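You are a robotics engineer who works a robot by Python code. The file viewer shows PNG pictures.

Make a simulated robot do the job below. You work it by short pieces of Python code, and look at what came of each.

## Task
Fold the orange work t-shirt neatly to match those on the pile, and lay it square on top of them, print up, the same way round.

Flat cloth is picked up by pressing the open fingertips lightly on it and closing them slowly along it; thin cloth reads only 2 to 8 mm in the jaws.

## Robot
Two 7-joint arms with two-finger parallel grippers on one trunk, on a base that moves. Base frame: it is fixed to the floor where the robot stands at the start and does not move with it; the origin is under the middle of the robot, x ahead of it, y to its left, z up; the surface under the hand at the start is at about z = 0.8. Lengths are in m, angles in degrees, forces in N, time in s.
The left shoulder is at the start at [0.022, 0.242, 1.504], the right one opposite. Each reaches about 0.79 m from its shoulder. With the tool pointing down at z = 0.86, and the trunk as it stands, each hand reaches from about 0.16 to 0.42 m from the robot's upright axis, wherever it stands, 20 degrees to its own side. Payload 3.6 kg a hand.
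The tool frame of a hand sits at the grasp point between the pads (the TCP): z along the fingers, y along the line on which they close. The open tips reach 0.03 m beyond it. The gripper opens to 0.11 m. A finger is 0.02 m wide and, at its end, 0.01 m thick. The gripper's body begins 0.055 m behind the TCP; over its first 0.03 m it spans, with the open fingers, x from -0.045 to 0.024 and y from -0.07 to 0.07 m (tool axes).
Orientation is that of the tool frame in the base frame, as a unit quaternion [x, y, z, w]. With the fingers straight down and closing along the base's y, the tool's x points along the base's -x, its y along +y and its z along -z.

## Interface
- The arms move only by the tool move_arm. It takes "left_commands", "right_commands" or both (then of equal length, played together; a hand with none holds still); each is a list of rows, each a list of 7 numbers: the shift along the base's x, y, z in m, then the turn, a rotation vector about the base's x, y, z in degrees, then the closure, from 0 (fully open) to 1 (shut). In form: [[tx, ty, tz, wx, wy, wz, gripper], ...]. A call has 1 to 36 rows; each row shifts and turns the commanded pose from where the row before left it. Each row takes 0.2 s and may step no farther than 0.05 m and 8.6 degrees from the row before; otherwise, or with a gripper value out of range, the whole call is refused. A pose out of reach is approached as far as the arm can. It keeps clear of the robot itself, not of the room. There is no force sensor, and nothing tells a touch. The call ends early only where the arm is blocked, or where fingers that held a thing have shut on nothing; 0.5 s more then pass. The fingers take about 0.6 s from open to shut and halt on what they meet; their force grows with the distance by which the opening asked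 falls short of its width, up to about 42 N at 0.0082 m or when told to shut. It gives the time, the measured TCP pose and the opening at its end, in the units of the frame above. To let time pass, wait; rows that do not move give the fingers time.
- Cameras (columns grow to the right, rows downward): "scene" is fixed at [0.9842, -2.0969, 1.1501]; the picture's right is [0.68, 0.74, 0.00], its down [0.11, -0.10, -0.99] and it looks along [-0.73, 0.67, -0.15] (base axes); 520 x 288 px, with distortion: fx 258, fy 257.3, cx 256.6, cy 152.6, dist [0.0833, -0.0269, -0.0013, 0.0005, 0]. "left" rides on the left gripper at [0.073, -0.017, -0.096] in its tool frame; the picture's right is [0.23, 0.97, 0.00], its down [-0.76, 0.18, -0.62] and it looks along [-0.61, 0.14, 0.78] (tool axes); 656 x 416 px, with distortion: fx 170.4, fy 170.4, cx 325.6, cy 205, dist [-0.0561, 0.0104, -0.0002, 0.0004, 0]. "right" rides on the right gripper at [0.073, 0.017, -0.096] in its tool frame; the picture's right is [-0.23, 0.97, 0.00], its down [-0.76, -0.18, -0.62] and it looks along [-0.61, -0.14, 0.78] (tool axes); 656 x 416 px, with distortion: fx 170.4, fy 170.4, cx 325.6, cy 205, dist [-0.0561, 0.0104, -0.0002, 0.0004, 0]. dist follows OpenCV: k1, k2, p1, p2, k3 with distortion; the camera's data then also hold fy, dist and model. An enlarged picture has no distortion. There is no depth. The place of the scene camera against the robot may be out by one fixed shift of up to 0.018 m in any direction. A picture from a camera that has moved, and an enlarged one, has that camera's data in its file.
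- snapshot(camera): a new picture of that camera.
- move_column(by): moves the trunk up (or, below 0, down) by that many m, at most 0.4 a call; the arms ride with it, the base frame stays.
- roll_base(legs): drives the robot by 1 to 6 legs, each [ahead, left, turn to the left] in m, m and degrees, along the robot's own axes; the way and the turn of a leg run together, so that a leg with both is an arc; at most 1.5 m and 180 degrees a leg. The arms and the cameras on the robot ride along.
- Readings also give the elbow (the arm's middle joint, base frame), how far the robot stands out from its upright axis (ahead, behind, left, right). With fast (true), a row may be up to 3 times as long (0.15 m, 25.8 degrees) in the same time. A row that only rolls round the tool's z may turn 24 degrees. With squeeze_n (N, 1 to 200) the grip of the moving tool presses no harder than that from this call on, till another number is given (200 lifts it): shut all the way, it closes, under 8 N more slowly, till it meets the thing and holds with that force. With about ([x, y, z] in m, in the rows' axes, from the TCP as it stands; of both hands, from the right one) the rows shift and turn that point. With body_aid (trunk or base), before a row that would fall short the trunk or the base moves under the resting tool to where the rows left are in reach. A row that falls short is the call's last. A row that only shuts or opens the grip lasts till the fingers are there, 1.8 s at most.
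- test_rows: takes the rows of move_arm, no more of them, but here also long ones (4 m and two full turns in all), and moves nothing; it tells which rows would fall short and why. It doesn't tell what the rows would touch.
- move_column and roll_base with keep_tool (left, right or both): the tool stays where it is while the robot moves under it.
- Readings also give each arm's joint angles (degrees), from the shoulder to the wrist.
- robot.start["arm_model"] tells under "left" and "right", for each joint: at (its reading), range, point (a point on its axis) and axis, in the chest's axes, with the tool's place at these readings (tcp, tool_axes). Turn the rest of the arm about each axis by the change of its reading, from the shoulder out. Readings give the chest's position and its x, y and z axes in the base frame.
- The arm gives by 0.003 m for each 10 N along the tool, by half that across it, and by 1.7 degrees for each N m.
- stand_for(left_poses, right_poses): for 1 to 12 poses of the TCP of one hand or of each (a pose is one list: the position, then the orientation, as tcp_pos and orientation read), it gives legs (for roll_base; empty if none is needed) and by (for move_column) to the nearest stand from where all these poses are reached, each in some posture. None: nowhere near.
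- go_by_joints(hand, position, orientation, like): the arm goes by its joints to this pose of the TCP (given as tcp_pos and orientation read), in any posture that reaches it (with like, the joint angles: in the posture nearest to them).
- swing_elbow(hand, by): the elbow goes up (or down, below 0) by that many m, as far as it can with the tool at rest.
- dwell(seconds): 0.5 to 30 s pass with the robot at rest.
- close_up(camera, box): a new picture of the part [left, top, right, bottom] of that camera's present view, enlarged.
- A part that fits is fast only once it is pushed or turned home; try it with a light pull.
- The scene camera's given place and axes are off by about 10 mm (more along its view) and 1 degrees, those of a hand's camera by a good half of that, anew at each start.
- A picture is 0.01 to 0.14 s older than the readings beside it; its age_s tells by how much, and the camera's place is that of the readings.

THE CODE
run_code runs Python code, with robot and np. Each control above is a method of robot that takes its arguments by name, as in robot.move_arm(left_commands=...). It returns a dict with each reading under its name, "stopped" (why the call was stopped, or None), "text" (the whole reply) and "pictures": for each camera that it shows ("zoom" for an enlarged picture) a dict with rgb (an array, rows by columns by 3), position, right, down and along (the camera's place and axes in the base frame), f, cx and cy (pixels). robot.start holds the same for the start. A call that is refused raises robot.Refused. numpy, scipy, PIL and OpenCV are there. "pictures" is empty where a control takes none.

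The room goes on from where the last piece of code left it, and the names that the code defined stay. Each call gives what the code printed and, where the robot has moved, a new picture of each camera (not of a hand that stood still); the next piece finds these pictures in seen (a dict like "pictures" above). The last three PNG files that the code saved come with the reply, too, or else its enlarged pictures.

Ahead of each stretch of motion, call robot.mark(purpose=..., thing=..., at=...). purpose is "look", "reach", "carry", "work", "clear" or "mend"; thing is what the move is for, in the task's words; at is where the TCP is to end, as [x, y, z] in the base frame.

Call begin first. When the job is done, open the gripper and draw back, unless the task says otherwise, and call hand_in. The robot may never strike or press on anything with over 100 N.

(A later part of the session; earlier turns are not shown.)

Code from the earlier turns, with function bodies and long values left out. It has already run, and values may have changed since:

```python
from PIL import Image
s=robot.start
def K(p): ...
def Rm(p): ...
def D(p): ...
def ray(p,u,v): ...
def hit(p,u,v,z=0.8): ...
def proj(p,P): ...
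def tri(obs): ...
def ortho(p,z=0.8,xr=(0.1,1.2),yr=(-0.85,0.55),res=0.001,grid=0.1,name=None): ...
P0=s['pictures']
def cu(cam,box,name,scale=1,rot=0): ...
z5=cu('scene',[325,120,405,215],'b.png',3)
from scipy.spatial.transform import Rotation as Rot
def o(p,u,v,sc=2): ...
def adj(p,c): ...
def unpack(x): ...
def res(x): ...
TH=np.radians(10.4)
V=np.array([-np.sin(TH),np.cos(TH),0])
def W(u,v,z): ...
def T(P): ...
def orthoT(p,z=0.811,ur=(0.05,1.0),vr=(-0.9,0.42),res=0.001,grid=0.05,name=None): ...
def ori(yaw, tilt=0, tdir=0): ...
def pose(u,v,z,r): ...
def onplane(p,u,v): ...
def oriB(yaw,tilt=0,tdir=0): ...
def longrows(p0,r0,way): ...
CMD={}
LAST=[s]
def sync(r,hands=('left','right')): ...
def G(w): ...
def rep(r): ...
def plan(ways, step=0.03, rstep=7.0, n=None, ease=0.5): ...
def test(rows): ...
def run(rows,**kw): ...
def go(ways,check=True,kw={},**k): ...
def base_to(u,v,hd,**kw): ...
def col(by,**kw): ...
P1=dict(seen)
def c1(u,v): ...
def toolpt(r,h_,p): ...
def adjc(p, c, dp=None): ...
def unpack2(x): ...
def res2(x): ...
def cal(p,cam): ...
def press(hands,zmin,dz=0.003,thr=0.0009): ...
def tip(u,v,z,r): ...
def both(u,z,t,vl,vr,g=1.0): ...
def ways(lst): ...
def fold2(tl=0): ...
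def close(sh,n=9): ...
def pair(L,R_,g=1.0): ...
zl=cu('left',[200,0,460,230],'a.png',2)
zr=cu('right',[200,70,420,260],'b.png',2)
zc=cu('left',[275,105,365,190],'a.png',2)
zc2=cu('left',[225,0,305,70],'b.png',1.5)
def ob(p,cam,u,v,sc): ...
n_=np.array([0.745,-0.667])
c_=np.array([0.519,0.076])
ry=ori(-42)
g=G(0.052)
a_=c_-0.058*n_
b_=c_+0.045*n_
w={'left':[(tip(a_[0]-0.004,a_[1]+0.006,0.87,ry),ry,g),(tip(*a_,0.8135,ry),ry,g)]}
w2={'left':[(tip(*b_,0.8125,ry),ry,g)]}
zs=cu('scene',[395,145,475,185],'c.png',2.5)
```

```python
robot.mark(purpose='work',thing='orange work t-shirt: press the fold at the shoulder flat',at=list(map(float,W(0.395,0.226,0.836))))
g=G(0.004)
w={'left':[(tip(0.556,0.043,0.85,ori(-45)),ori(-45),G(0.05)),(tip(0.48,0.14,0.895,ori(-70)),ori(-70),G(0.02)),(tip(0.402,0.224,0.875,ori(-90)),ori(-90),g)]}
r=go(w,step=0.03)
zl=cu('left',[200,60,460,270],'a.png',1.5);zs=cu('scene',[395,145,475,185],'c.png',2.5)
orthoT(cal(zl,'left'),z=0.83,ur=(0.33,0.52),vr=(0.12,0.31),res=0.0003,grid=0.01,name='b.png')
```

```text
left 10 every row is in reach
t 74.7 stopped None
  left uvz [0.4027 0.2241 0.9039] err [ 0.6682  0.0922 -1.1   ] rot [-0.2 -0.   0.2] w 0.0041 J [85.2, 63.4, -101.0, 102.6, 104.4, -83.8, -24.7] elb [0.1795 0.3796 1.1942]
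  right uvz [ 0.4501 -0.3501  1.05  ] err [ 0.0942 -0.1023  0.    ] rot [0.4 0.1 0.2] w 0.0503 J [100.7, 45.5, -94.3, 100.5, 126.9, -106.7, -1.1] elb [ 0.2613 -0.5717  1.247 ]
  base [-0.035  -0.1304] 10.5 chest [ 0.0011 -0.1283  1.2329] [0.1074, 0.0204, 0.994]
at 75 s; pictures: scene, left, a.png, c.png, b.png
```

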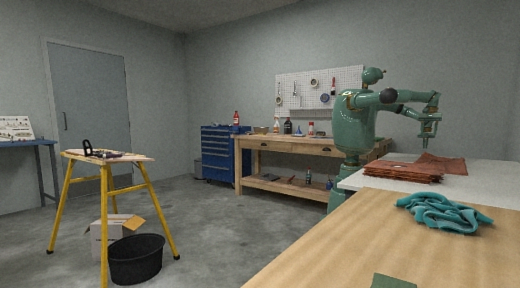

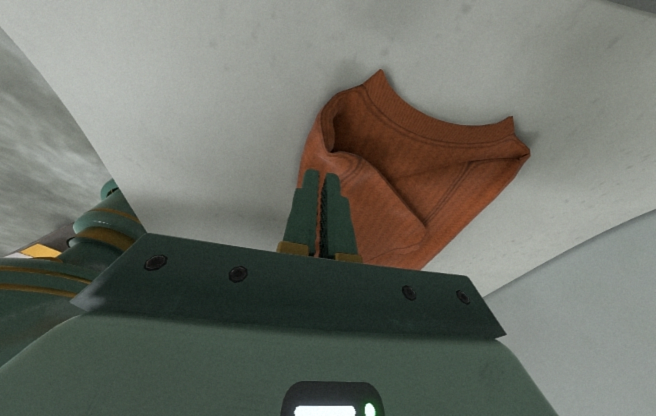

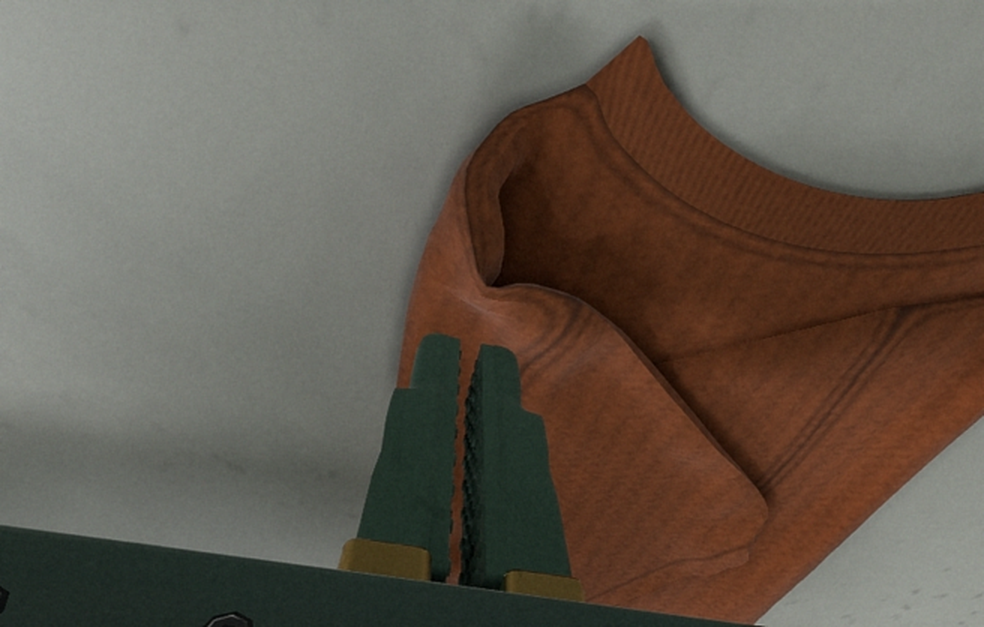

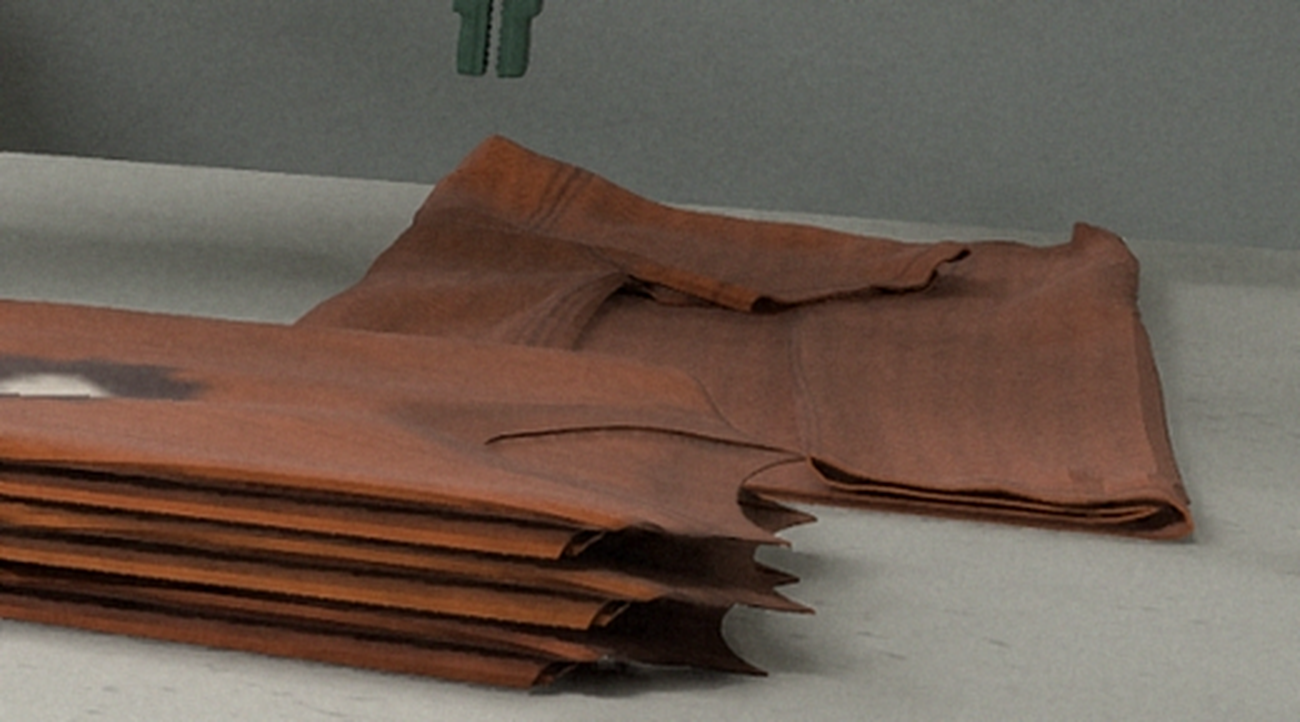

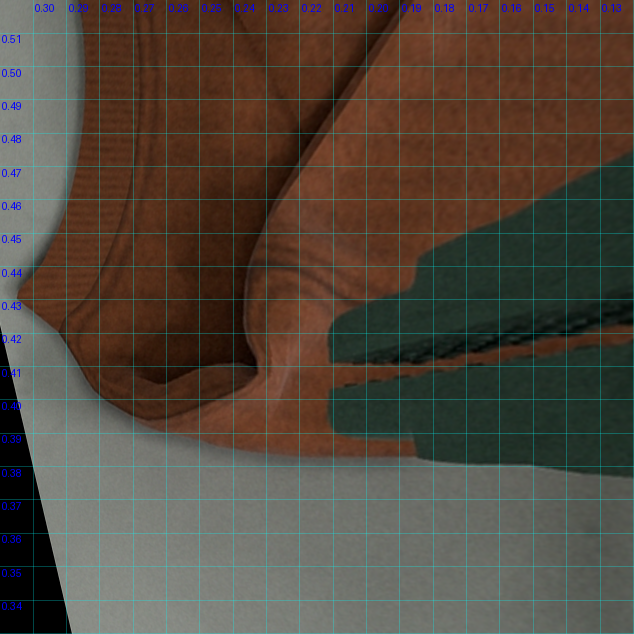

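```python
r=go({'left':[(tip(0.403,0.226,0.84,ori(-90)),ori(-90),g),(tip(0.396,0.228,0.8075,ori(-90)),ori(-90),g)]},step=0.014)
zs=cu('scene',[395,145,475,185],'a.png',2.5)
robot.mark(purpose='reach',thing='orange work t-shirt, hem corners',at=list(map(float,W(0.62,-0.36,0.835))))
r=go({'left':[(tip(0.398,0.228,0.86,ori(-92)),ori(-92),G(0.01)),(tip(0.45,0.20,0.97,ori(-110)),ori(-110),G(0.04))]},step=0.03)
zs=cu('scene',[395,145,475,185],'c.png',2.5)
def test_at(bu,bv,hd,paths,dz=0.0,verbose=True):
    # paths: hand -> [(pos,rot)], as they would be from another stand
    b=LAST[0]['robot x, y, heading'];Rr=Rot.from_euler('z',np.radians(b[2])-TH-np.radians(hd));cm={}
    for h_,pa in paths.items():
        way=[(Rr.apply(np.array(x[0])-W(bu,bv,0))+np.array([b[0],b[1],-dz]),Rr*x[1]) for x in pa]
        cm[h_+'_commands']=longrows(CMD[h_][0],CMD[h_][1],way)
    t=robot.test_rows(**cm)['text']
    import re
    t2=re.sub(r'; (another posture|the last pose|with body_aid)[^)]*','',t).replace('\n',' | ')
    if verbose:print((bu,bv,hd),t2[:330])
    return 'short' not in t
```

```text
left 5 every row is in reach
t 76.1 stopped None
  left uvz [0.3972 0.2273 0.8362] err [ 1.1639 -0.6608 -1.3   ] rot [-0.1  0.1  0.2] w 0.0041 J [76.5, 60.1, -101.6, 96.3, 96.5, -74.1, -28.7] elb [0.186  0.3704 1.164 ]
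  right uvz [ 0.4504 -0.3504  1.0498] err [ 0.3532 -0.3532 -0.2   ] rot [0.4 0.1 0.2] w 0.0503 J [100.7, 45.4, -94.3, 100.5, 126.9, -106.7, -1.1] elb [ 0.2613 -0.5717  1.247 ]
  base [-0.035  -0.1304] 10.5 chest [ 0.0013 -0.1285  1.2329] [0.1077, 0.0202, 0.994]
left 6 every row is in reach
t 77.9 stopped None
  left uvz [0.4511 0.1997 0.9989] err [ 1.052  -0.3434 -1.1   ] rot [ 0.1 -0.1 -0.1] w 0.0401 J [95.7, 57.1, -96.8, 97.1, 119.2, -99.5, -39.5] elb [0.2127 0.3605 1.2261]
  right uvz [ 0.4503 -0.3499  1.0499] err [ 0.327   0.0583 -0.1   ] rot [0.4 0.1 0.2] w 0.0503 J [100.6, 45.4, -94.3, 100.5, 126.8, -106.6, -1.1] elb [ 0.2613 -0.5705  1.248 ]
  base [-0.035  -0.1304] 10.5 chest [ 0.001  -0.1283  1.2336] [0.1072, 0.0204, 0.994]
at 78 s; pictures: scene, left, a.png, c.png
```

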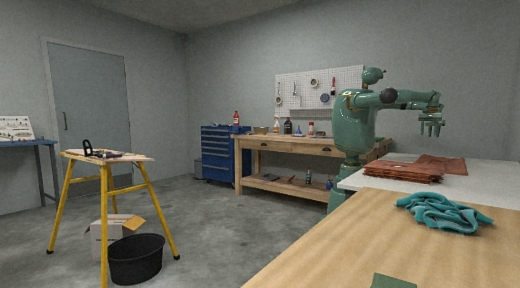

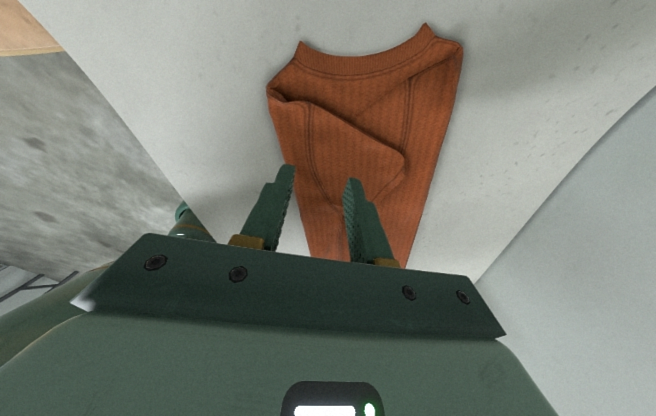

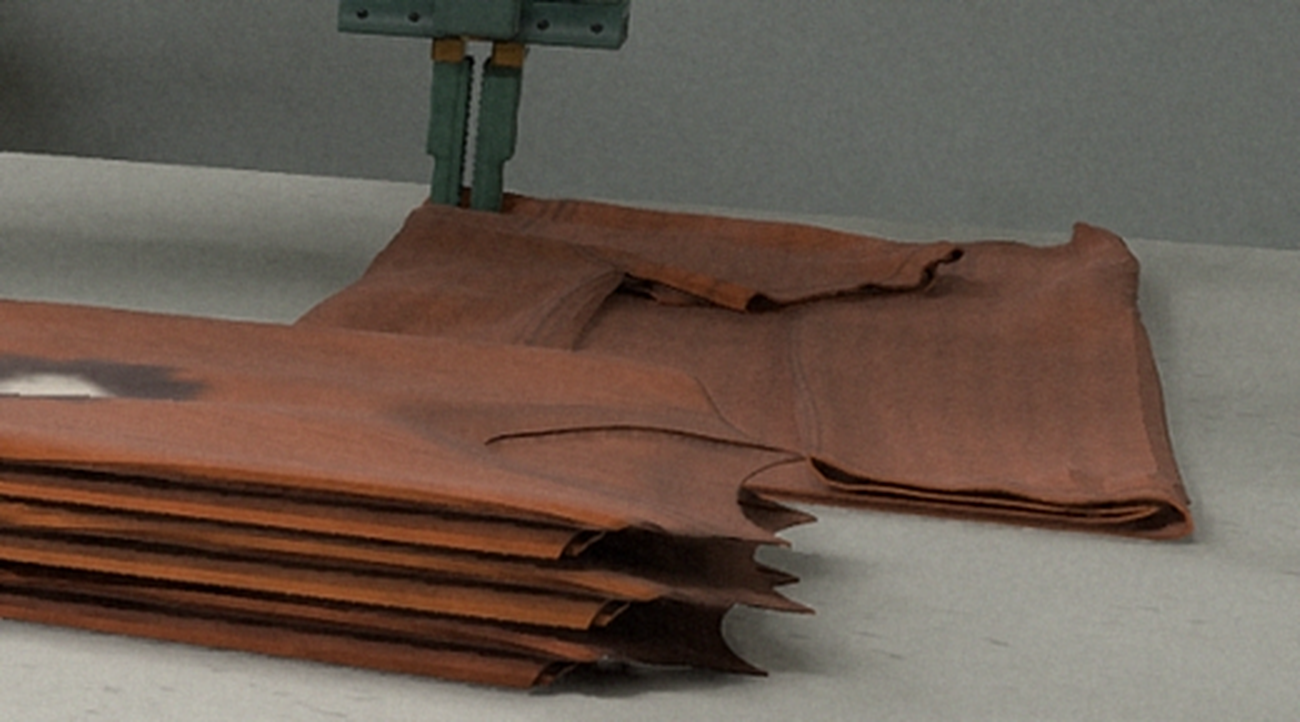

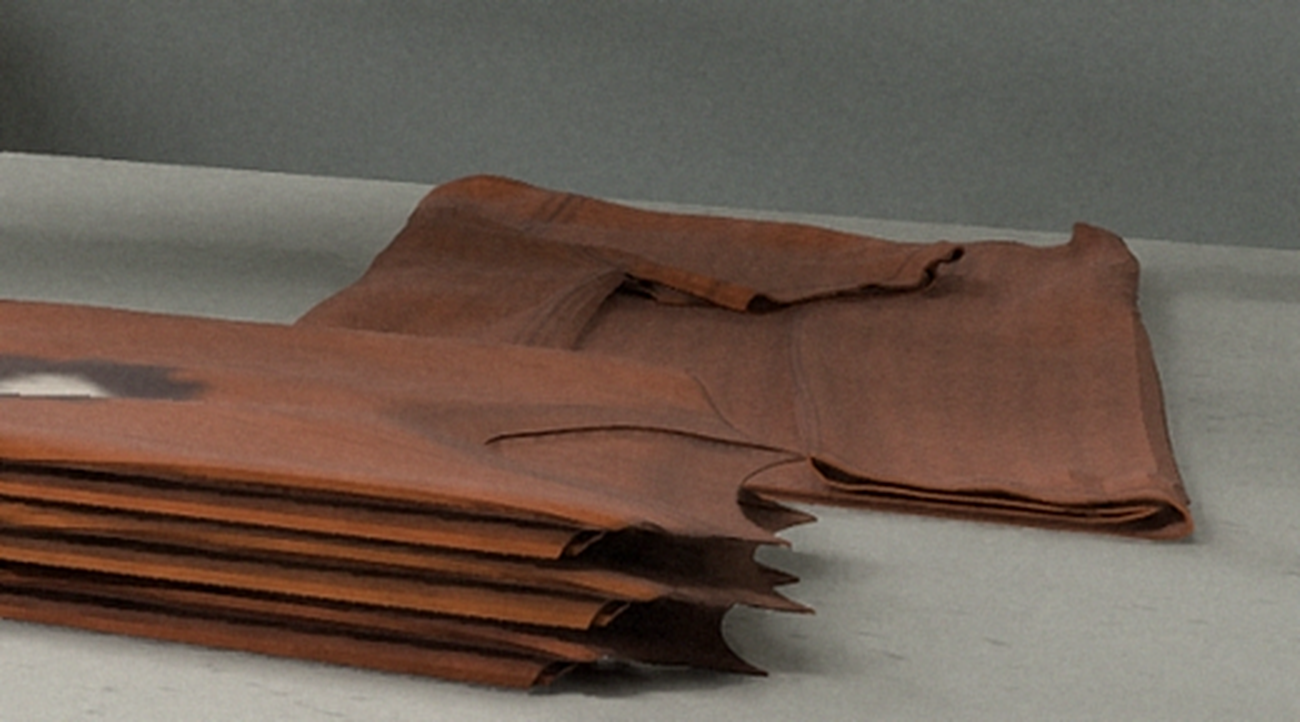

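```python
P7=dict(seen)
orthoT(cal(P7['left'],'left'),z=0.805,ur=(0.3,0.72),vr=(-0.15,0.38),res=0.0006,name='a.png')
uL,uR=0.605,0.405
import re
for hd in (-15,-25,-35):
    for z in (0.803,1.09):
        res_={}
        for h_,u,yaw in (('left',uL,-180),('right',uR,0)):
            ds=np.arange(-0.25,0.5,0.05);okk=[]
            b=LAST[0]['robot x, y, heading'];Rr=Rot.from_euler('z',np.radians(b[2])-TH-np.radians(hd))
            for order in (np.arange(0.1,0.56,0.03),np.arange(0.1,-0.36,-0.03)):
                pa=[(tip(u,0.1,0.95,ori(-140 if yaw else 40)),ori(-140 if yaw else 40))]+[(tip(u,d,z,ori(yaw)),ori(yaw)) for d in order]
                way=[(Rr.apply(x[0]-W(-0.02,0,0))+np.array([b[0],b[1],0]),Rr*x[1]) for x in pa]
                t=robot.test_rows(**{h_+'_commands':longrows(CMD[h_][0],CMD[h_][1],way)})['text']
                m=re.search(r'short: row ([\d, ]+)',t);bad=[int(k) for k in m.group(1).replace(',',' ').split()] if m else []
                okk+=[round(float(d),2) for i,d in enumerate(order) if i+2 not in bad]
            res_[h_]=(min(okk),max(okk),len(okk)) if okk else None
        print(hd,z,res_)
```

```text
-15 0.803 {'left': (-0.02, 0.46, 18), 'right': (-0.35, 0.04, 14)}
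-15 1.09 {'left': (-0.08, 0.52, 22), 'right': (-0.35, 0.07, 15)}
-25 0.803 {'left': (-0.11, 0.49, 22), 'right': (-0.35, -0.02, 12)}
-25 1.09 {'left': (-0.17, 0.55, 26), 'right': (-0.35, 0.01, 13)}
-35 0.803 {'left': (-0.17, 0.49, 24), 'right': (-0.35, -0.11, 9)}
-35 1.09 {'left': (-0.23, 0.55, 28), 'right': (-0.35, -0.08, 10)}
at 78 s; pictures: scene, a.png
```

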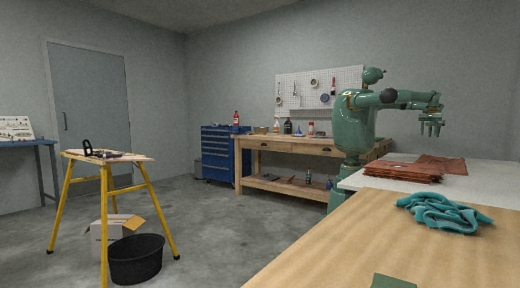

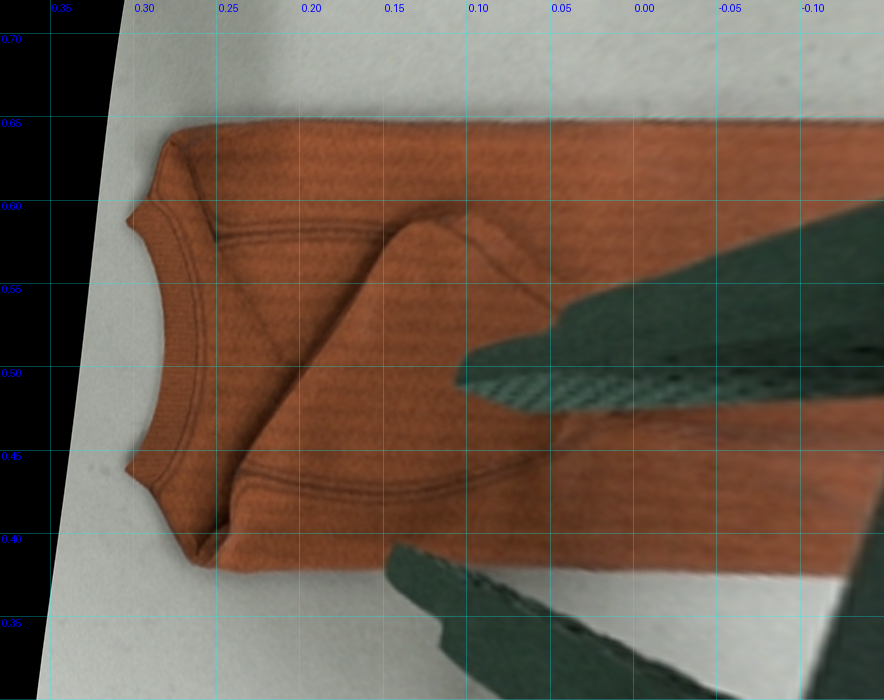

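```python
def campose(h_,pos,r):
    p0=P0[h_];r0=Rot.from_quat(s[h_+'_orientation']);q=dict(p0);dR=r*r0.inv()
    q['position']=np.array(pos)+dR.apply(np.array(p0['position'])-s[h_+'_tcp_pos'])
    for k in('right','down','along'):q[k]=dR.apply(p0[k])
    return q
qL=campose('left',W(0.0884,0.2558,1.3424),ori(-90,48));qR=campose('right',W(0.0893,-0.3676,1.3433),ori(90,48))
for px in[(115,15),(150,22),(192,222),(203,238)]:print('L',px,T(hit(qL,*px,0.02)))
for px in[(474,173),(455,185),(445,225)]:print('R',px,T(hit(qR,*px,0.02)))
print('frame at right end',[T(hit(cal(z5,'scene'),u/3,v/3,z)) for u,v,z in[(604,632,0.765),(604,700,0.72)]])
cu('scene',[290,150,390,250],'a.png',2.5)
Image.fromarray(P1['left']['rgb']).resize((1312,832)).save('b.png')
cu('left',[0,0,260,260],'c.png',1.5)
```

```text
L (115, 15) [0.1554 0.3302 0.02  ]
L (150, 22) [0.2643 0.3444 0.02  ]
L (192, 222) [ 0.171 -0.934  0.02 ]
L (203, 238) [ 0.2107 -1.1819  0.02  ]
R (474, 173) [0.1822 0.3318 0.02  ]
R (455, 185) [0.2758 0.4651 0.02  ]
R (445, 225) [0.2647 0.9172 0.02  ]
frame at right end [array([ 0.1675, -0.9408,  0.765 ]), array([ 0.1638, -0.9235,  0.72  ])]
at 78 s; pictures: a.png, b.png, c.png
```

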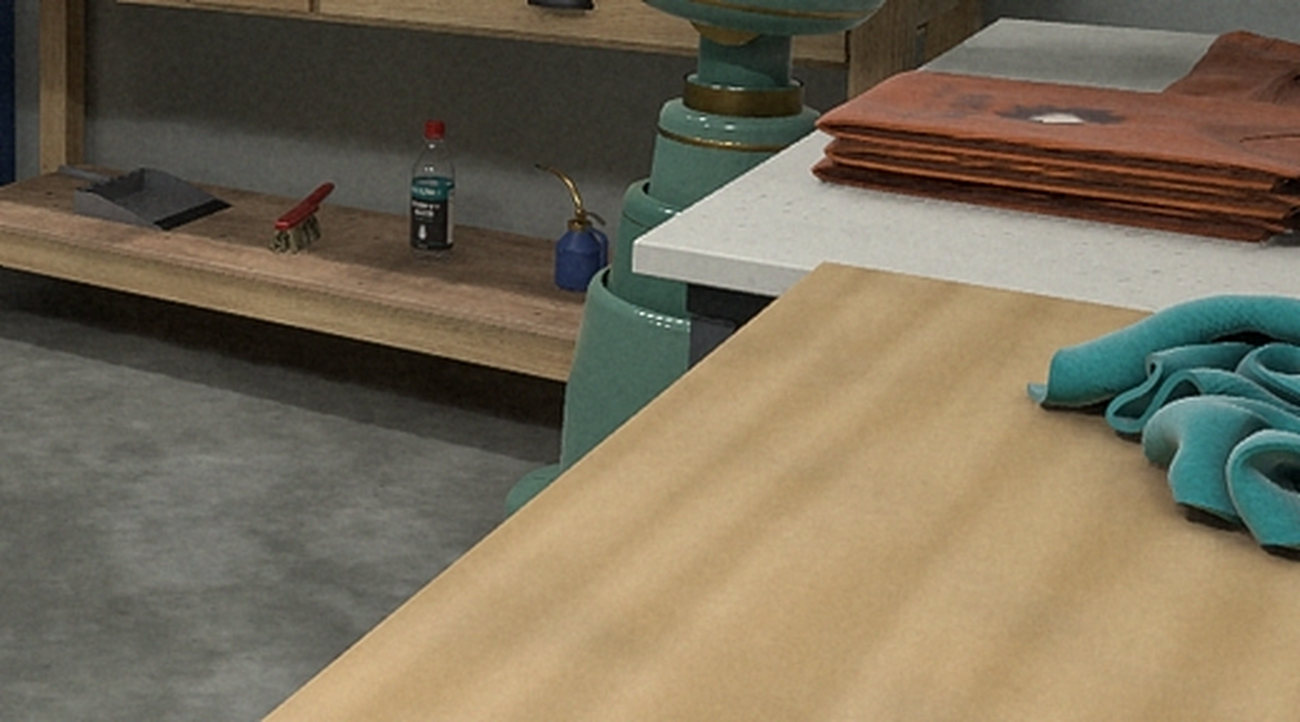

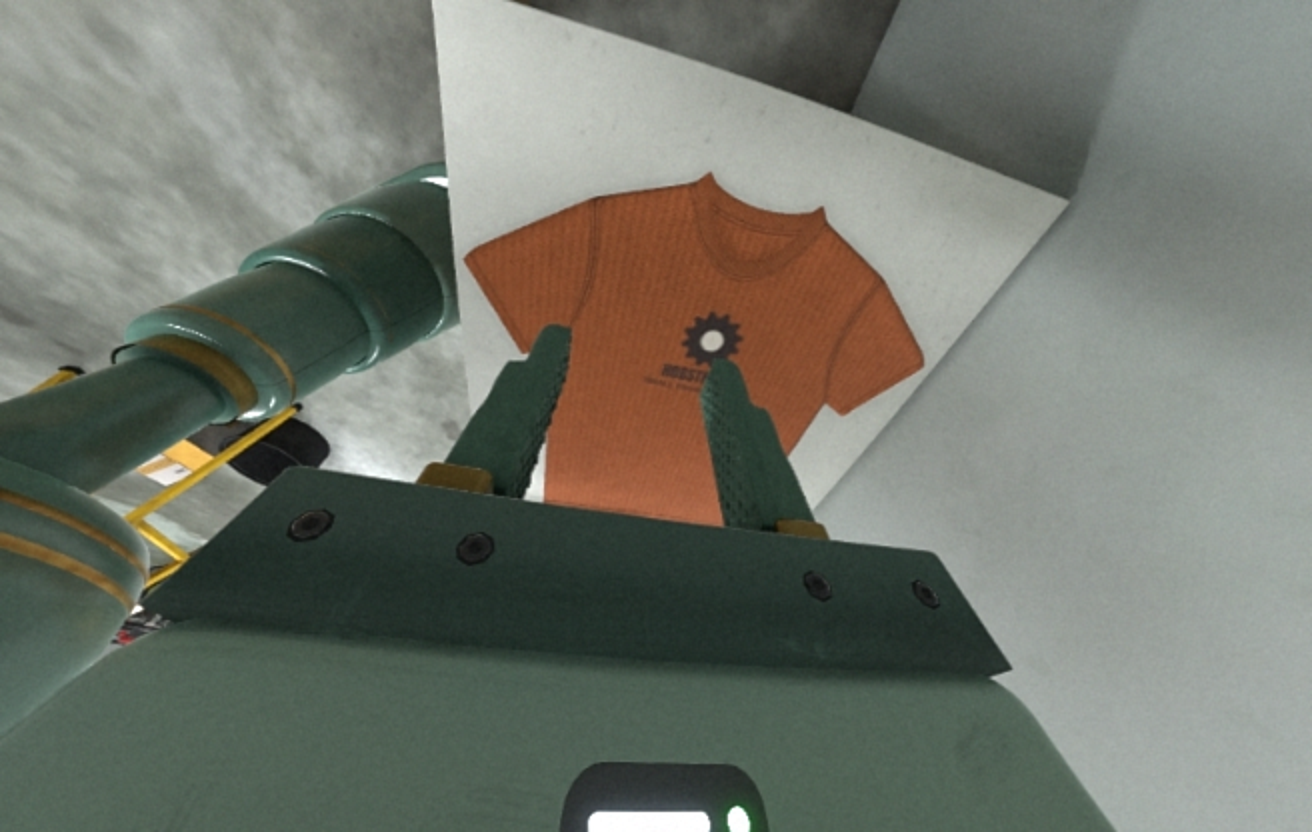

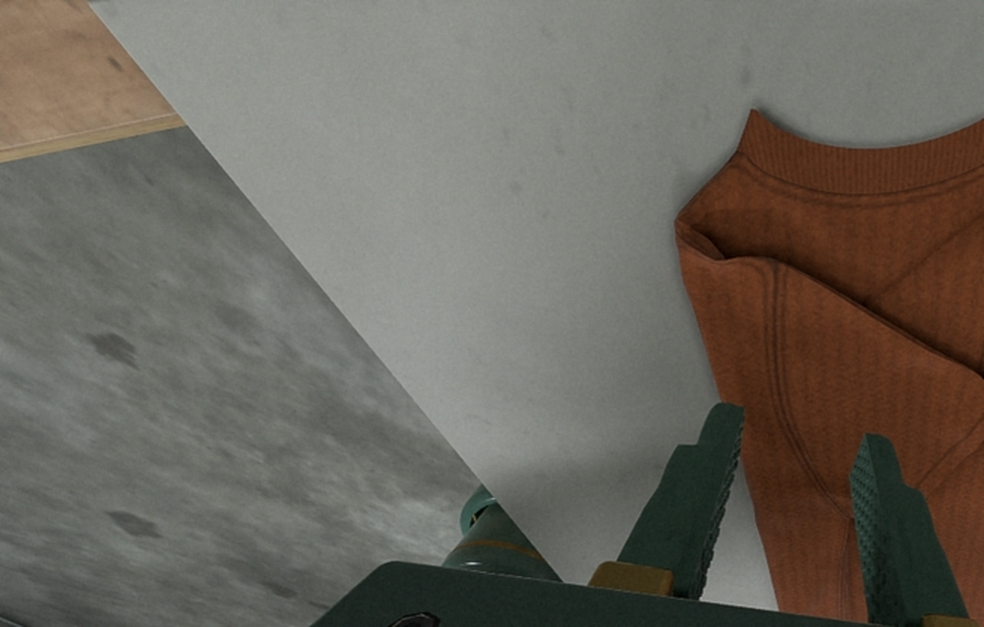

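```python
uL,uR=0.605,0.405
def pr(v,z,tl=0,tr=0,g=1.0,dL=0,dR=0):
    a=ori(-180,tl,90);b=ori(0,tr,90)
    return (tip(uL+dL,v,z,a),a,g),(tip(uR+dR,v,z,b),b,g)
def prs(lst):
    b=[pr(*a) for a in lst];return {'left':[x[0] for x in b],'right':[x[1] for x in b]}
ok=test_at(-0.025,-0.257,-25,prs([(-0.33,0.95),(-0.357,0.803),(-0.34,0.803),(-0.37,0.9),(-0.40,0.99),(-0.33,0.9,5,8),(-0.25,0.815,10,15)]))
if ok:
    robot.mark(purpose='reach',thing='orange work t-shirt, hem corners',at=list(map(float,W(uL,-0.357,0.835))))
    base_to(-0.025,-0.257,-25)
    g=G(0.042)
    r=go(prs([(-0.357,0.87,0,0,g)]),step=0.035)
```

```text
(-0.025, -0.257, -25) every row is in reach
t 79.9 stopped None
  left uvz [ 0.553  -0.1665  0.9987] err [0. 0. 0.] rot [0. 0. 0.] w 0.0401 J [95.6, 57.1, -96.8, 97.2, 119.2, -99.5, -39.5] elb [0.4062 0.081  1.2259]
  right uvz [ 0.3179 -0.6636  1.0496] err [0. 0. 0.] rot [0. 0. 0.] w 0.0503 J [100.7, 45.2, -94.5, 100.5, 126.8, -106.8, -0.9] elb [ 0.0536 -0.7815  1.2482]
  base [-0.0293 -0.2521] -15.1 chest [ 0.0062 -0.2711  1.2336] [0.1055, -0.0282, 0.994]
left 11 every row is in reach
right 11 every row is in reach
t 82.6 stopped None
  left uvz [ 0.6052 -0.3569  0.9001] err [0.2126 0.0839 0.1   ] rot [0.1 0.2 0.2] w 0.0401 J [81.4, 13.6, -87.9, 42.1, 109.6, -94.0, -97.5] elb [ 0.4174 -0.1458  1.1531]
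  right uvz [ 0.4046 -0.3557  0.9001] err [-0.361   1.3115  0.1   ] rot [-0.2  0.1  0. ] w 0.0415 J [89.0, -7.9, -108.4, 71.0, 113.1, -84.9, 79.8] elb [ 0.2243 -0.5618  1.1839]
  base [-0.0292 -0.2521] -15.1 chest [ 0.0067 -0.2706  1.2334] [0.1057, -0.0277, 0.994]
at 83 s; pictures: scene, right, left
```

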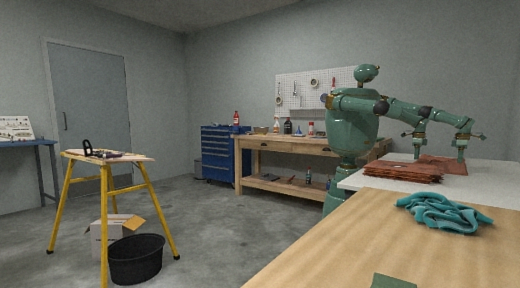

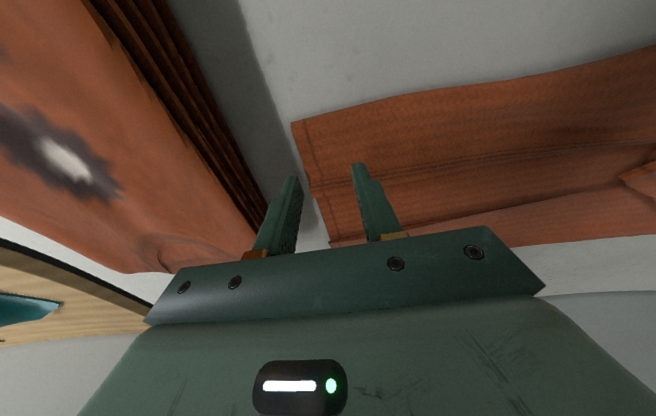

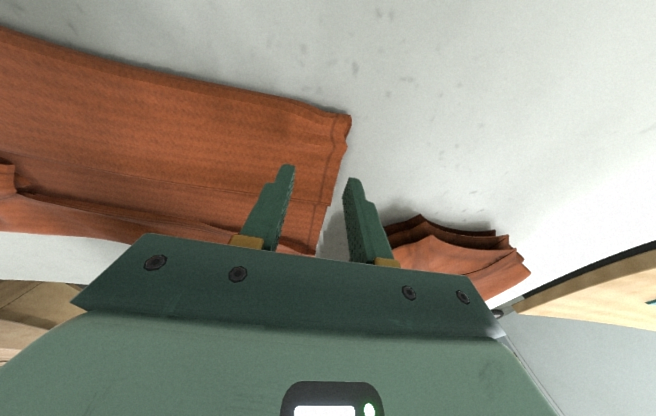

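```python
P8=dict(seen)
zl=cu('left',[240,90,400,250],'a.png',1.5);zr=cu('right',[250,90,410,250],'b.png',1.5)
a=orthoT(cal(zl,'left'),z=0.806,ur=(0.5,0.68),vr=(-0.42,-0.26),res=0.0003,grid=0.01);b=orthoT(cal(zr,'right'),z=0.806,ur=(0.34,0.52),vr=(-0.42,-0.26),res=0.0003,grid=0.01)
im=Image.new('RGB',(a.width+b.width,a.height));im.paste(a,(0,0));im.paste(b,(a.width,0));im.save('c.png')
```

```text
at 83 s; pictures: a.png, b.png, c.png
```

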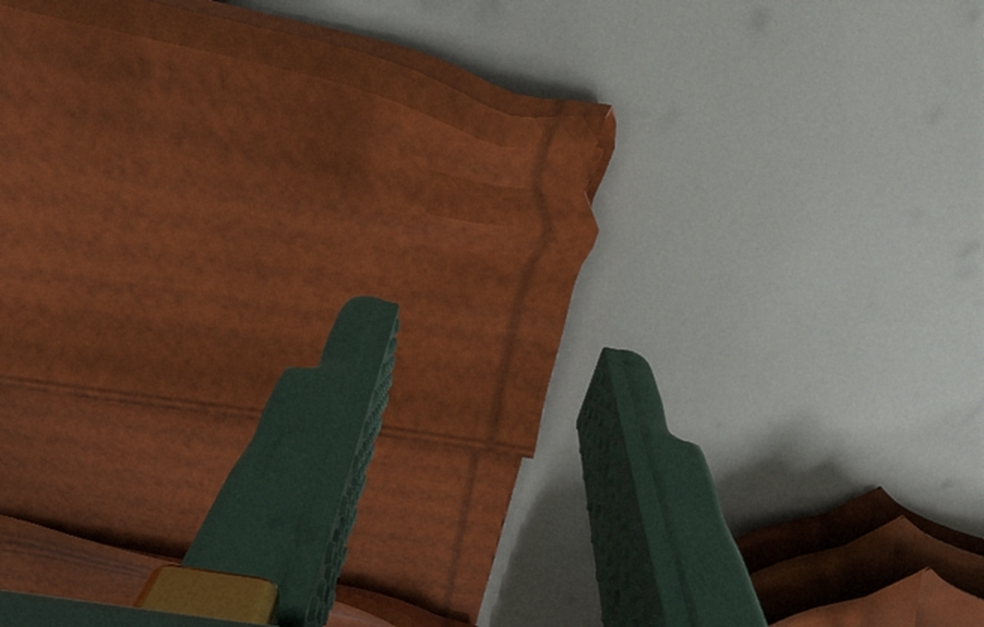

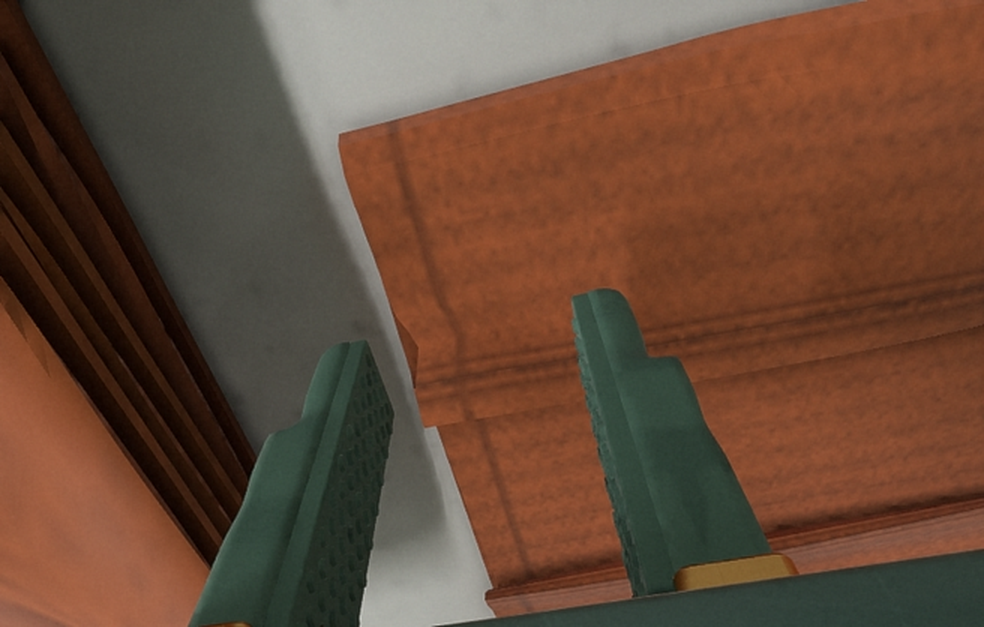

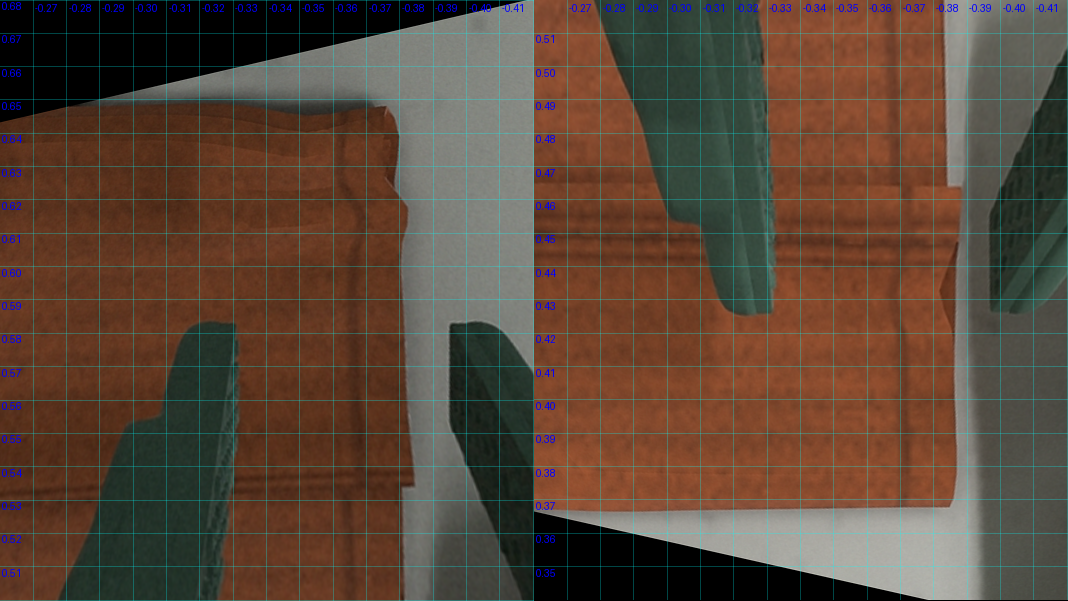

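```python
g=G(0.05);uL,uR=0.607,0.405
r=go({'left':[(W(uL,-0.349,0.8415),ori(-180),g)],'right':[(W(uR,-0.354,0.8415),ori(0),g)]},step=0.018)
press(['left','right'],0.826,thr=0.0018)
r=close({'left':V*0.019,'right':V*0.019},10)
zl=cu('left',[240,110,400,230],'a.png',1.5);zr=cu('right',[240,110,400,230],'b.png',1.5);zs=cu('scene',[395,145,475,185],'c.png',2.5)
```

```text
left 4 every row is in reach
right 4 every row is in reach
t 84.4 stopped None
  left uvz [ 0.6068 -0.3483  0.8416] err [-0.1989  0.7394  0.1   ] rot [-0.2 -0.   0.2] w 0.0503 J [75.7, 9.2, -86.7, 30.7, 104.6, -86.0, -107.2] elb [ 0.4007 -0.165   1.1231]
  right uvz [ 0.405  -0.3526  0.8417] err [0.0019 1.3966 0.2   ] rot [-0.3  0.3 -0.1] w 0.0503 J [81.2, -10.7, -110.4, 62.6, 107.4, -80.8, 75.1] elb [ 0.2185 -0.5433  1.1429]
  base [-0.0292 -0.2521] -15.1 chest [ 0.0068 -0.2705  1.2334] [0.1057, -0.0275, 0.994]
left cmd 0.8385 meas 0.8388 give 0.0002 85.1
right cmd 0.8385 meas 0.8391 give 0.0004 85.1
left cmd 0.8355 meas 0.8361 give 0.0005 85.9
right cmd 0.8355 meas 0.8365 give 0.0008 85.9
left cmd 0.8325 meas 0.8352 give 0.0026 86.3
right cmd 0.8325 meas 0.8358 give 0.0031 86.3
t 86.3 stopped None
  left uvz [ 0.6068 -0.3492  0.8352] err [-0.1646 -0.182   2.7   ] rot [-0.3 -0.   0.2] w 0.0503 J [75.1, 7.1, -86.2, 26.3, 104.2, -84.9, -110.0] elb [ 0.3958 -0.1753  1.1208]
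  right uvz [ 0.4049 -0.3529  0.8358] err [-0.0522  1.1016  3.3   ] rot [-0.5  0.1 -0.1] w 0.0503 J [80.2, -11.1, -110.6, 61.3, 106.6, -80.3, 74.4] elb [ 0.2181 -0.5405  1.1391]
  base [-0.0292 -0.2521] -15.1 chest [ 0.0056 -0.2704  1.2338] [0.1044, -0.0276, 0.9942]
t 88.7 stopped None
  left uvz [ 0.6073 -0.3311  0.8354] err [ 0.3127 -1.0706  2.9   ] rot [-0.3 -0.3 -0.1] w 0.0075 J [74.7, 13.3, -86.5, 36.2, 103.4, -85.3, -106.4] elb [ 0.4068 -0.1428  1.119 ]
  right uvz [ 0.4061 -0.3348  0.8356] err [1.1316 0.1849 3.1   ] rot [-0.2 -0.1  0. ] w 0.0085 J [79.5, -13.9, -110.4, 58.9, 106.6, -80.6, 74.9] elb [ 0.2188 -0.5251  1.137 ]
  base [-0.0292 -0.2521] -15.1 chest [ 0.006  -0.2708  1.2335] [0.105, -0.0278, 0.9941]
at 89 s; pictures: scene, right, left, a.png, b.png, c.png
```

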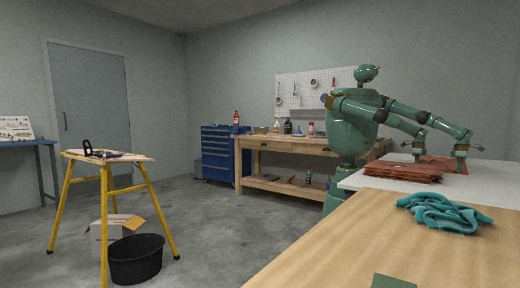

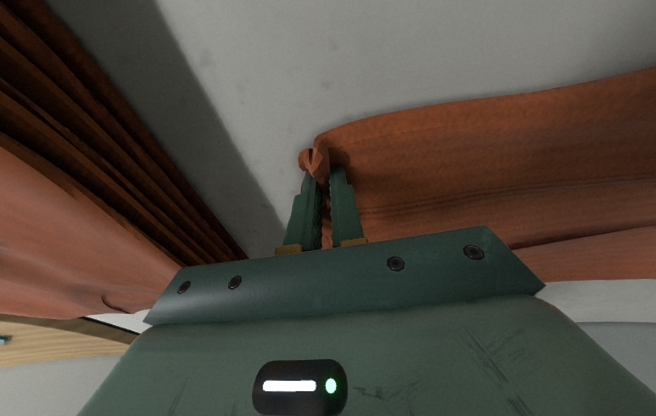

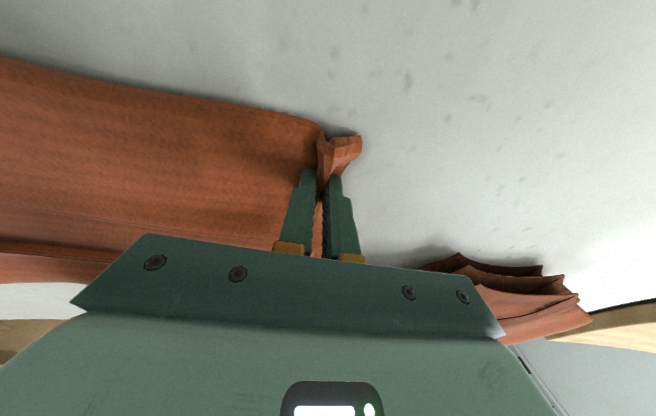

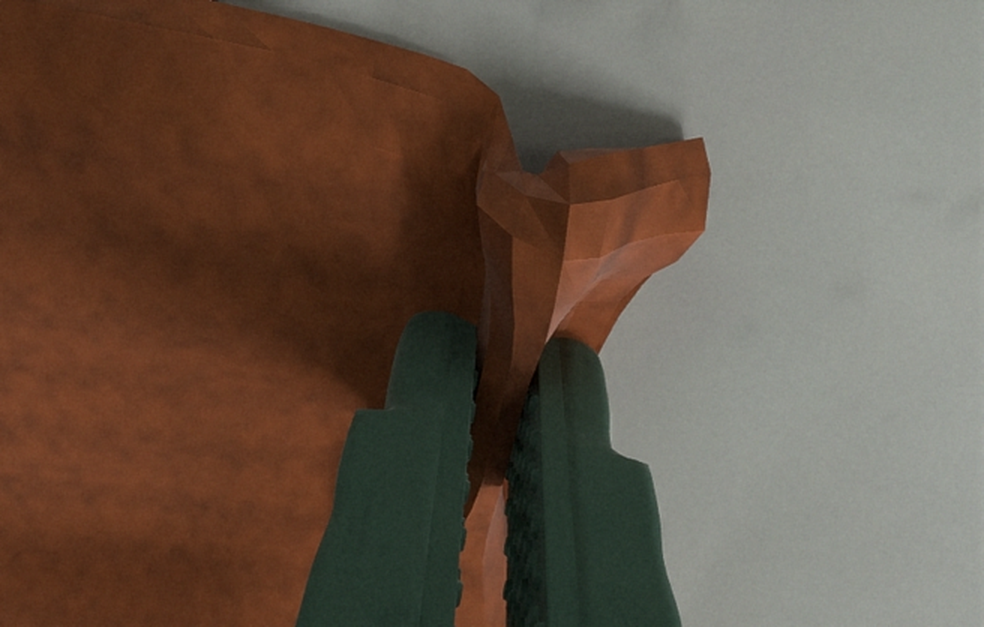

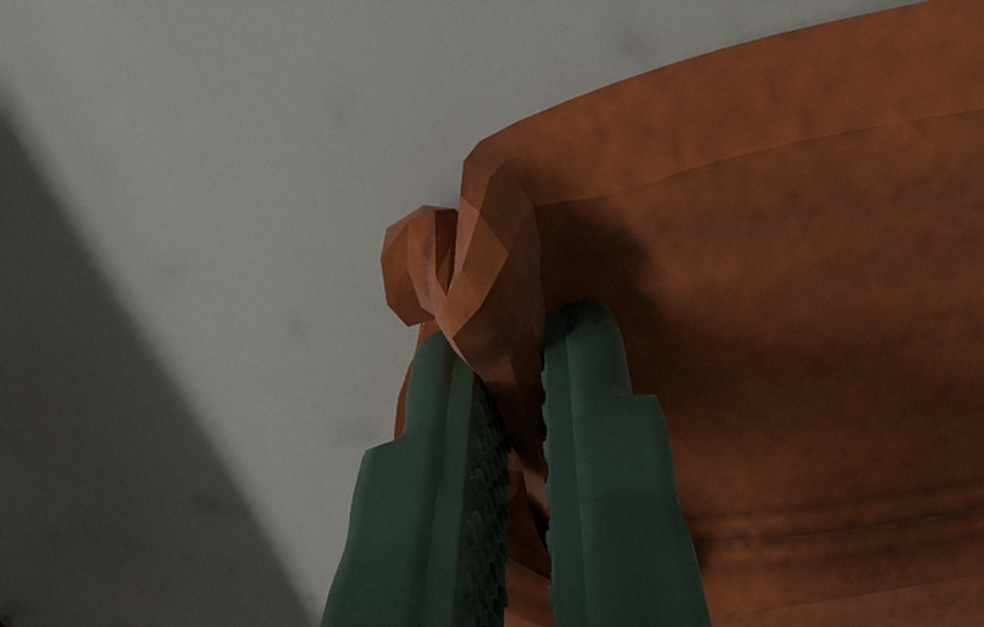

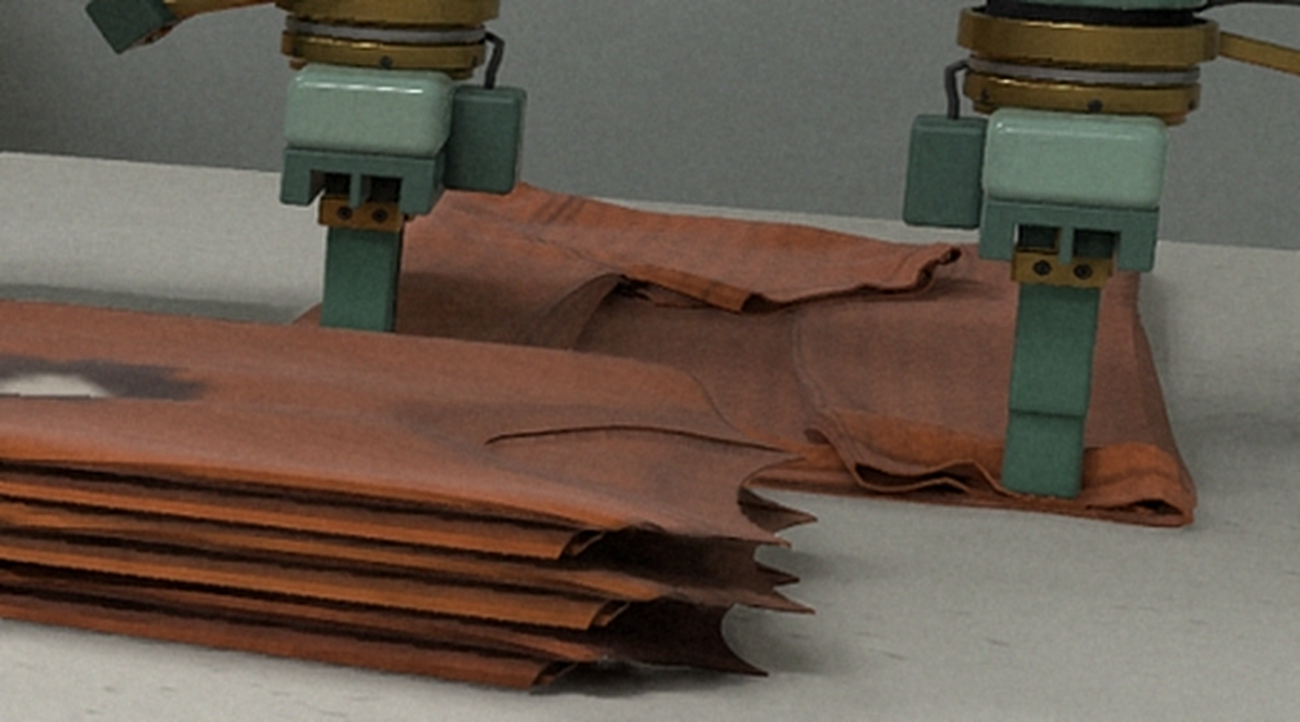

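```python
robot.mark(purpose='work',thing='orange work t-shirt: fold the hem up to the shoulders',at=list(map(float,W(uL,0.05,0.85))))
w=prs([(-0.338,0.86),(-0.365,0.94),(-0.39,0.995)])
r=go(w,step=0.022)
zl=cu('left',[0,60,420,300],'a.png',2);zr=cu('right',[240,40,656,300],'b.png',2);zs=cu('scene',[385,115,485,185],'c.png',2.5)
```

```text
left 10 every row is in reach
right 10 every row is in reach
t 92.0 stopped None
  left uvz [ 0.6068 -0.3892  1.025 ] err [-0.1954  0.7656  0.    ] rot [-0.2 -0.  -0.1] w 0.0071 J [93.9, 10.5, -87.8, 41.5, 122.0, -108.5, -89.3] elb [ 0.4211 -0.1657  1.22  ]
  right uvz [ 0.4053 -0.3892  1.0257] err [0.3079 0.8408 0.7   ] rot [ 0.1  0.  -0.1] w 0.0085 J [103.3, -0.1, -101.8, 80.8, 127.7, -95.2, 83.0] elb [ 0.2146 -0.6026  1.264 ]
  base [-0.0292 -0.2521] -15.1 chest [ 0.0068 -0.2705  1.2334] [0.1059, -0.0276, 0.994]
at 93 s; pictures: scene, right, left, a.png, b.png, c.png
```

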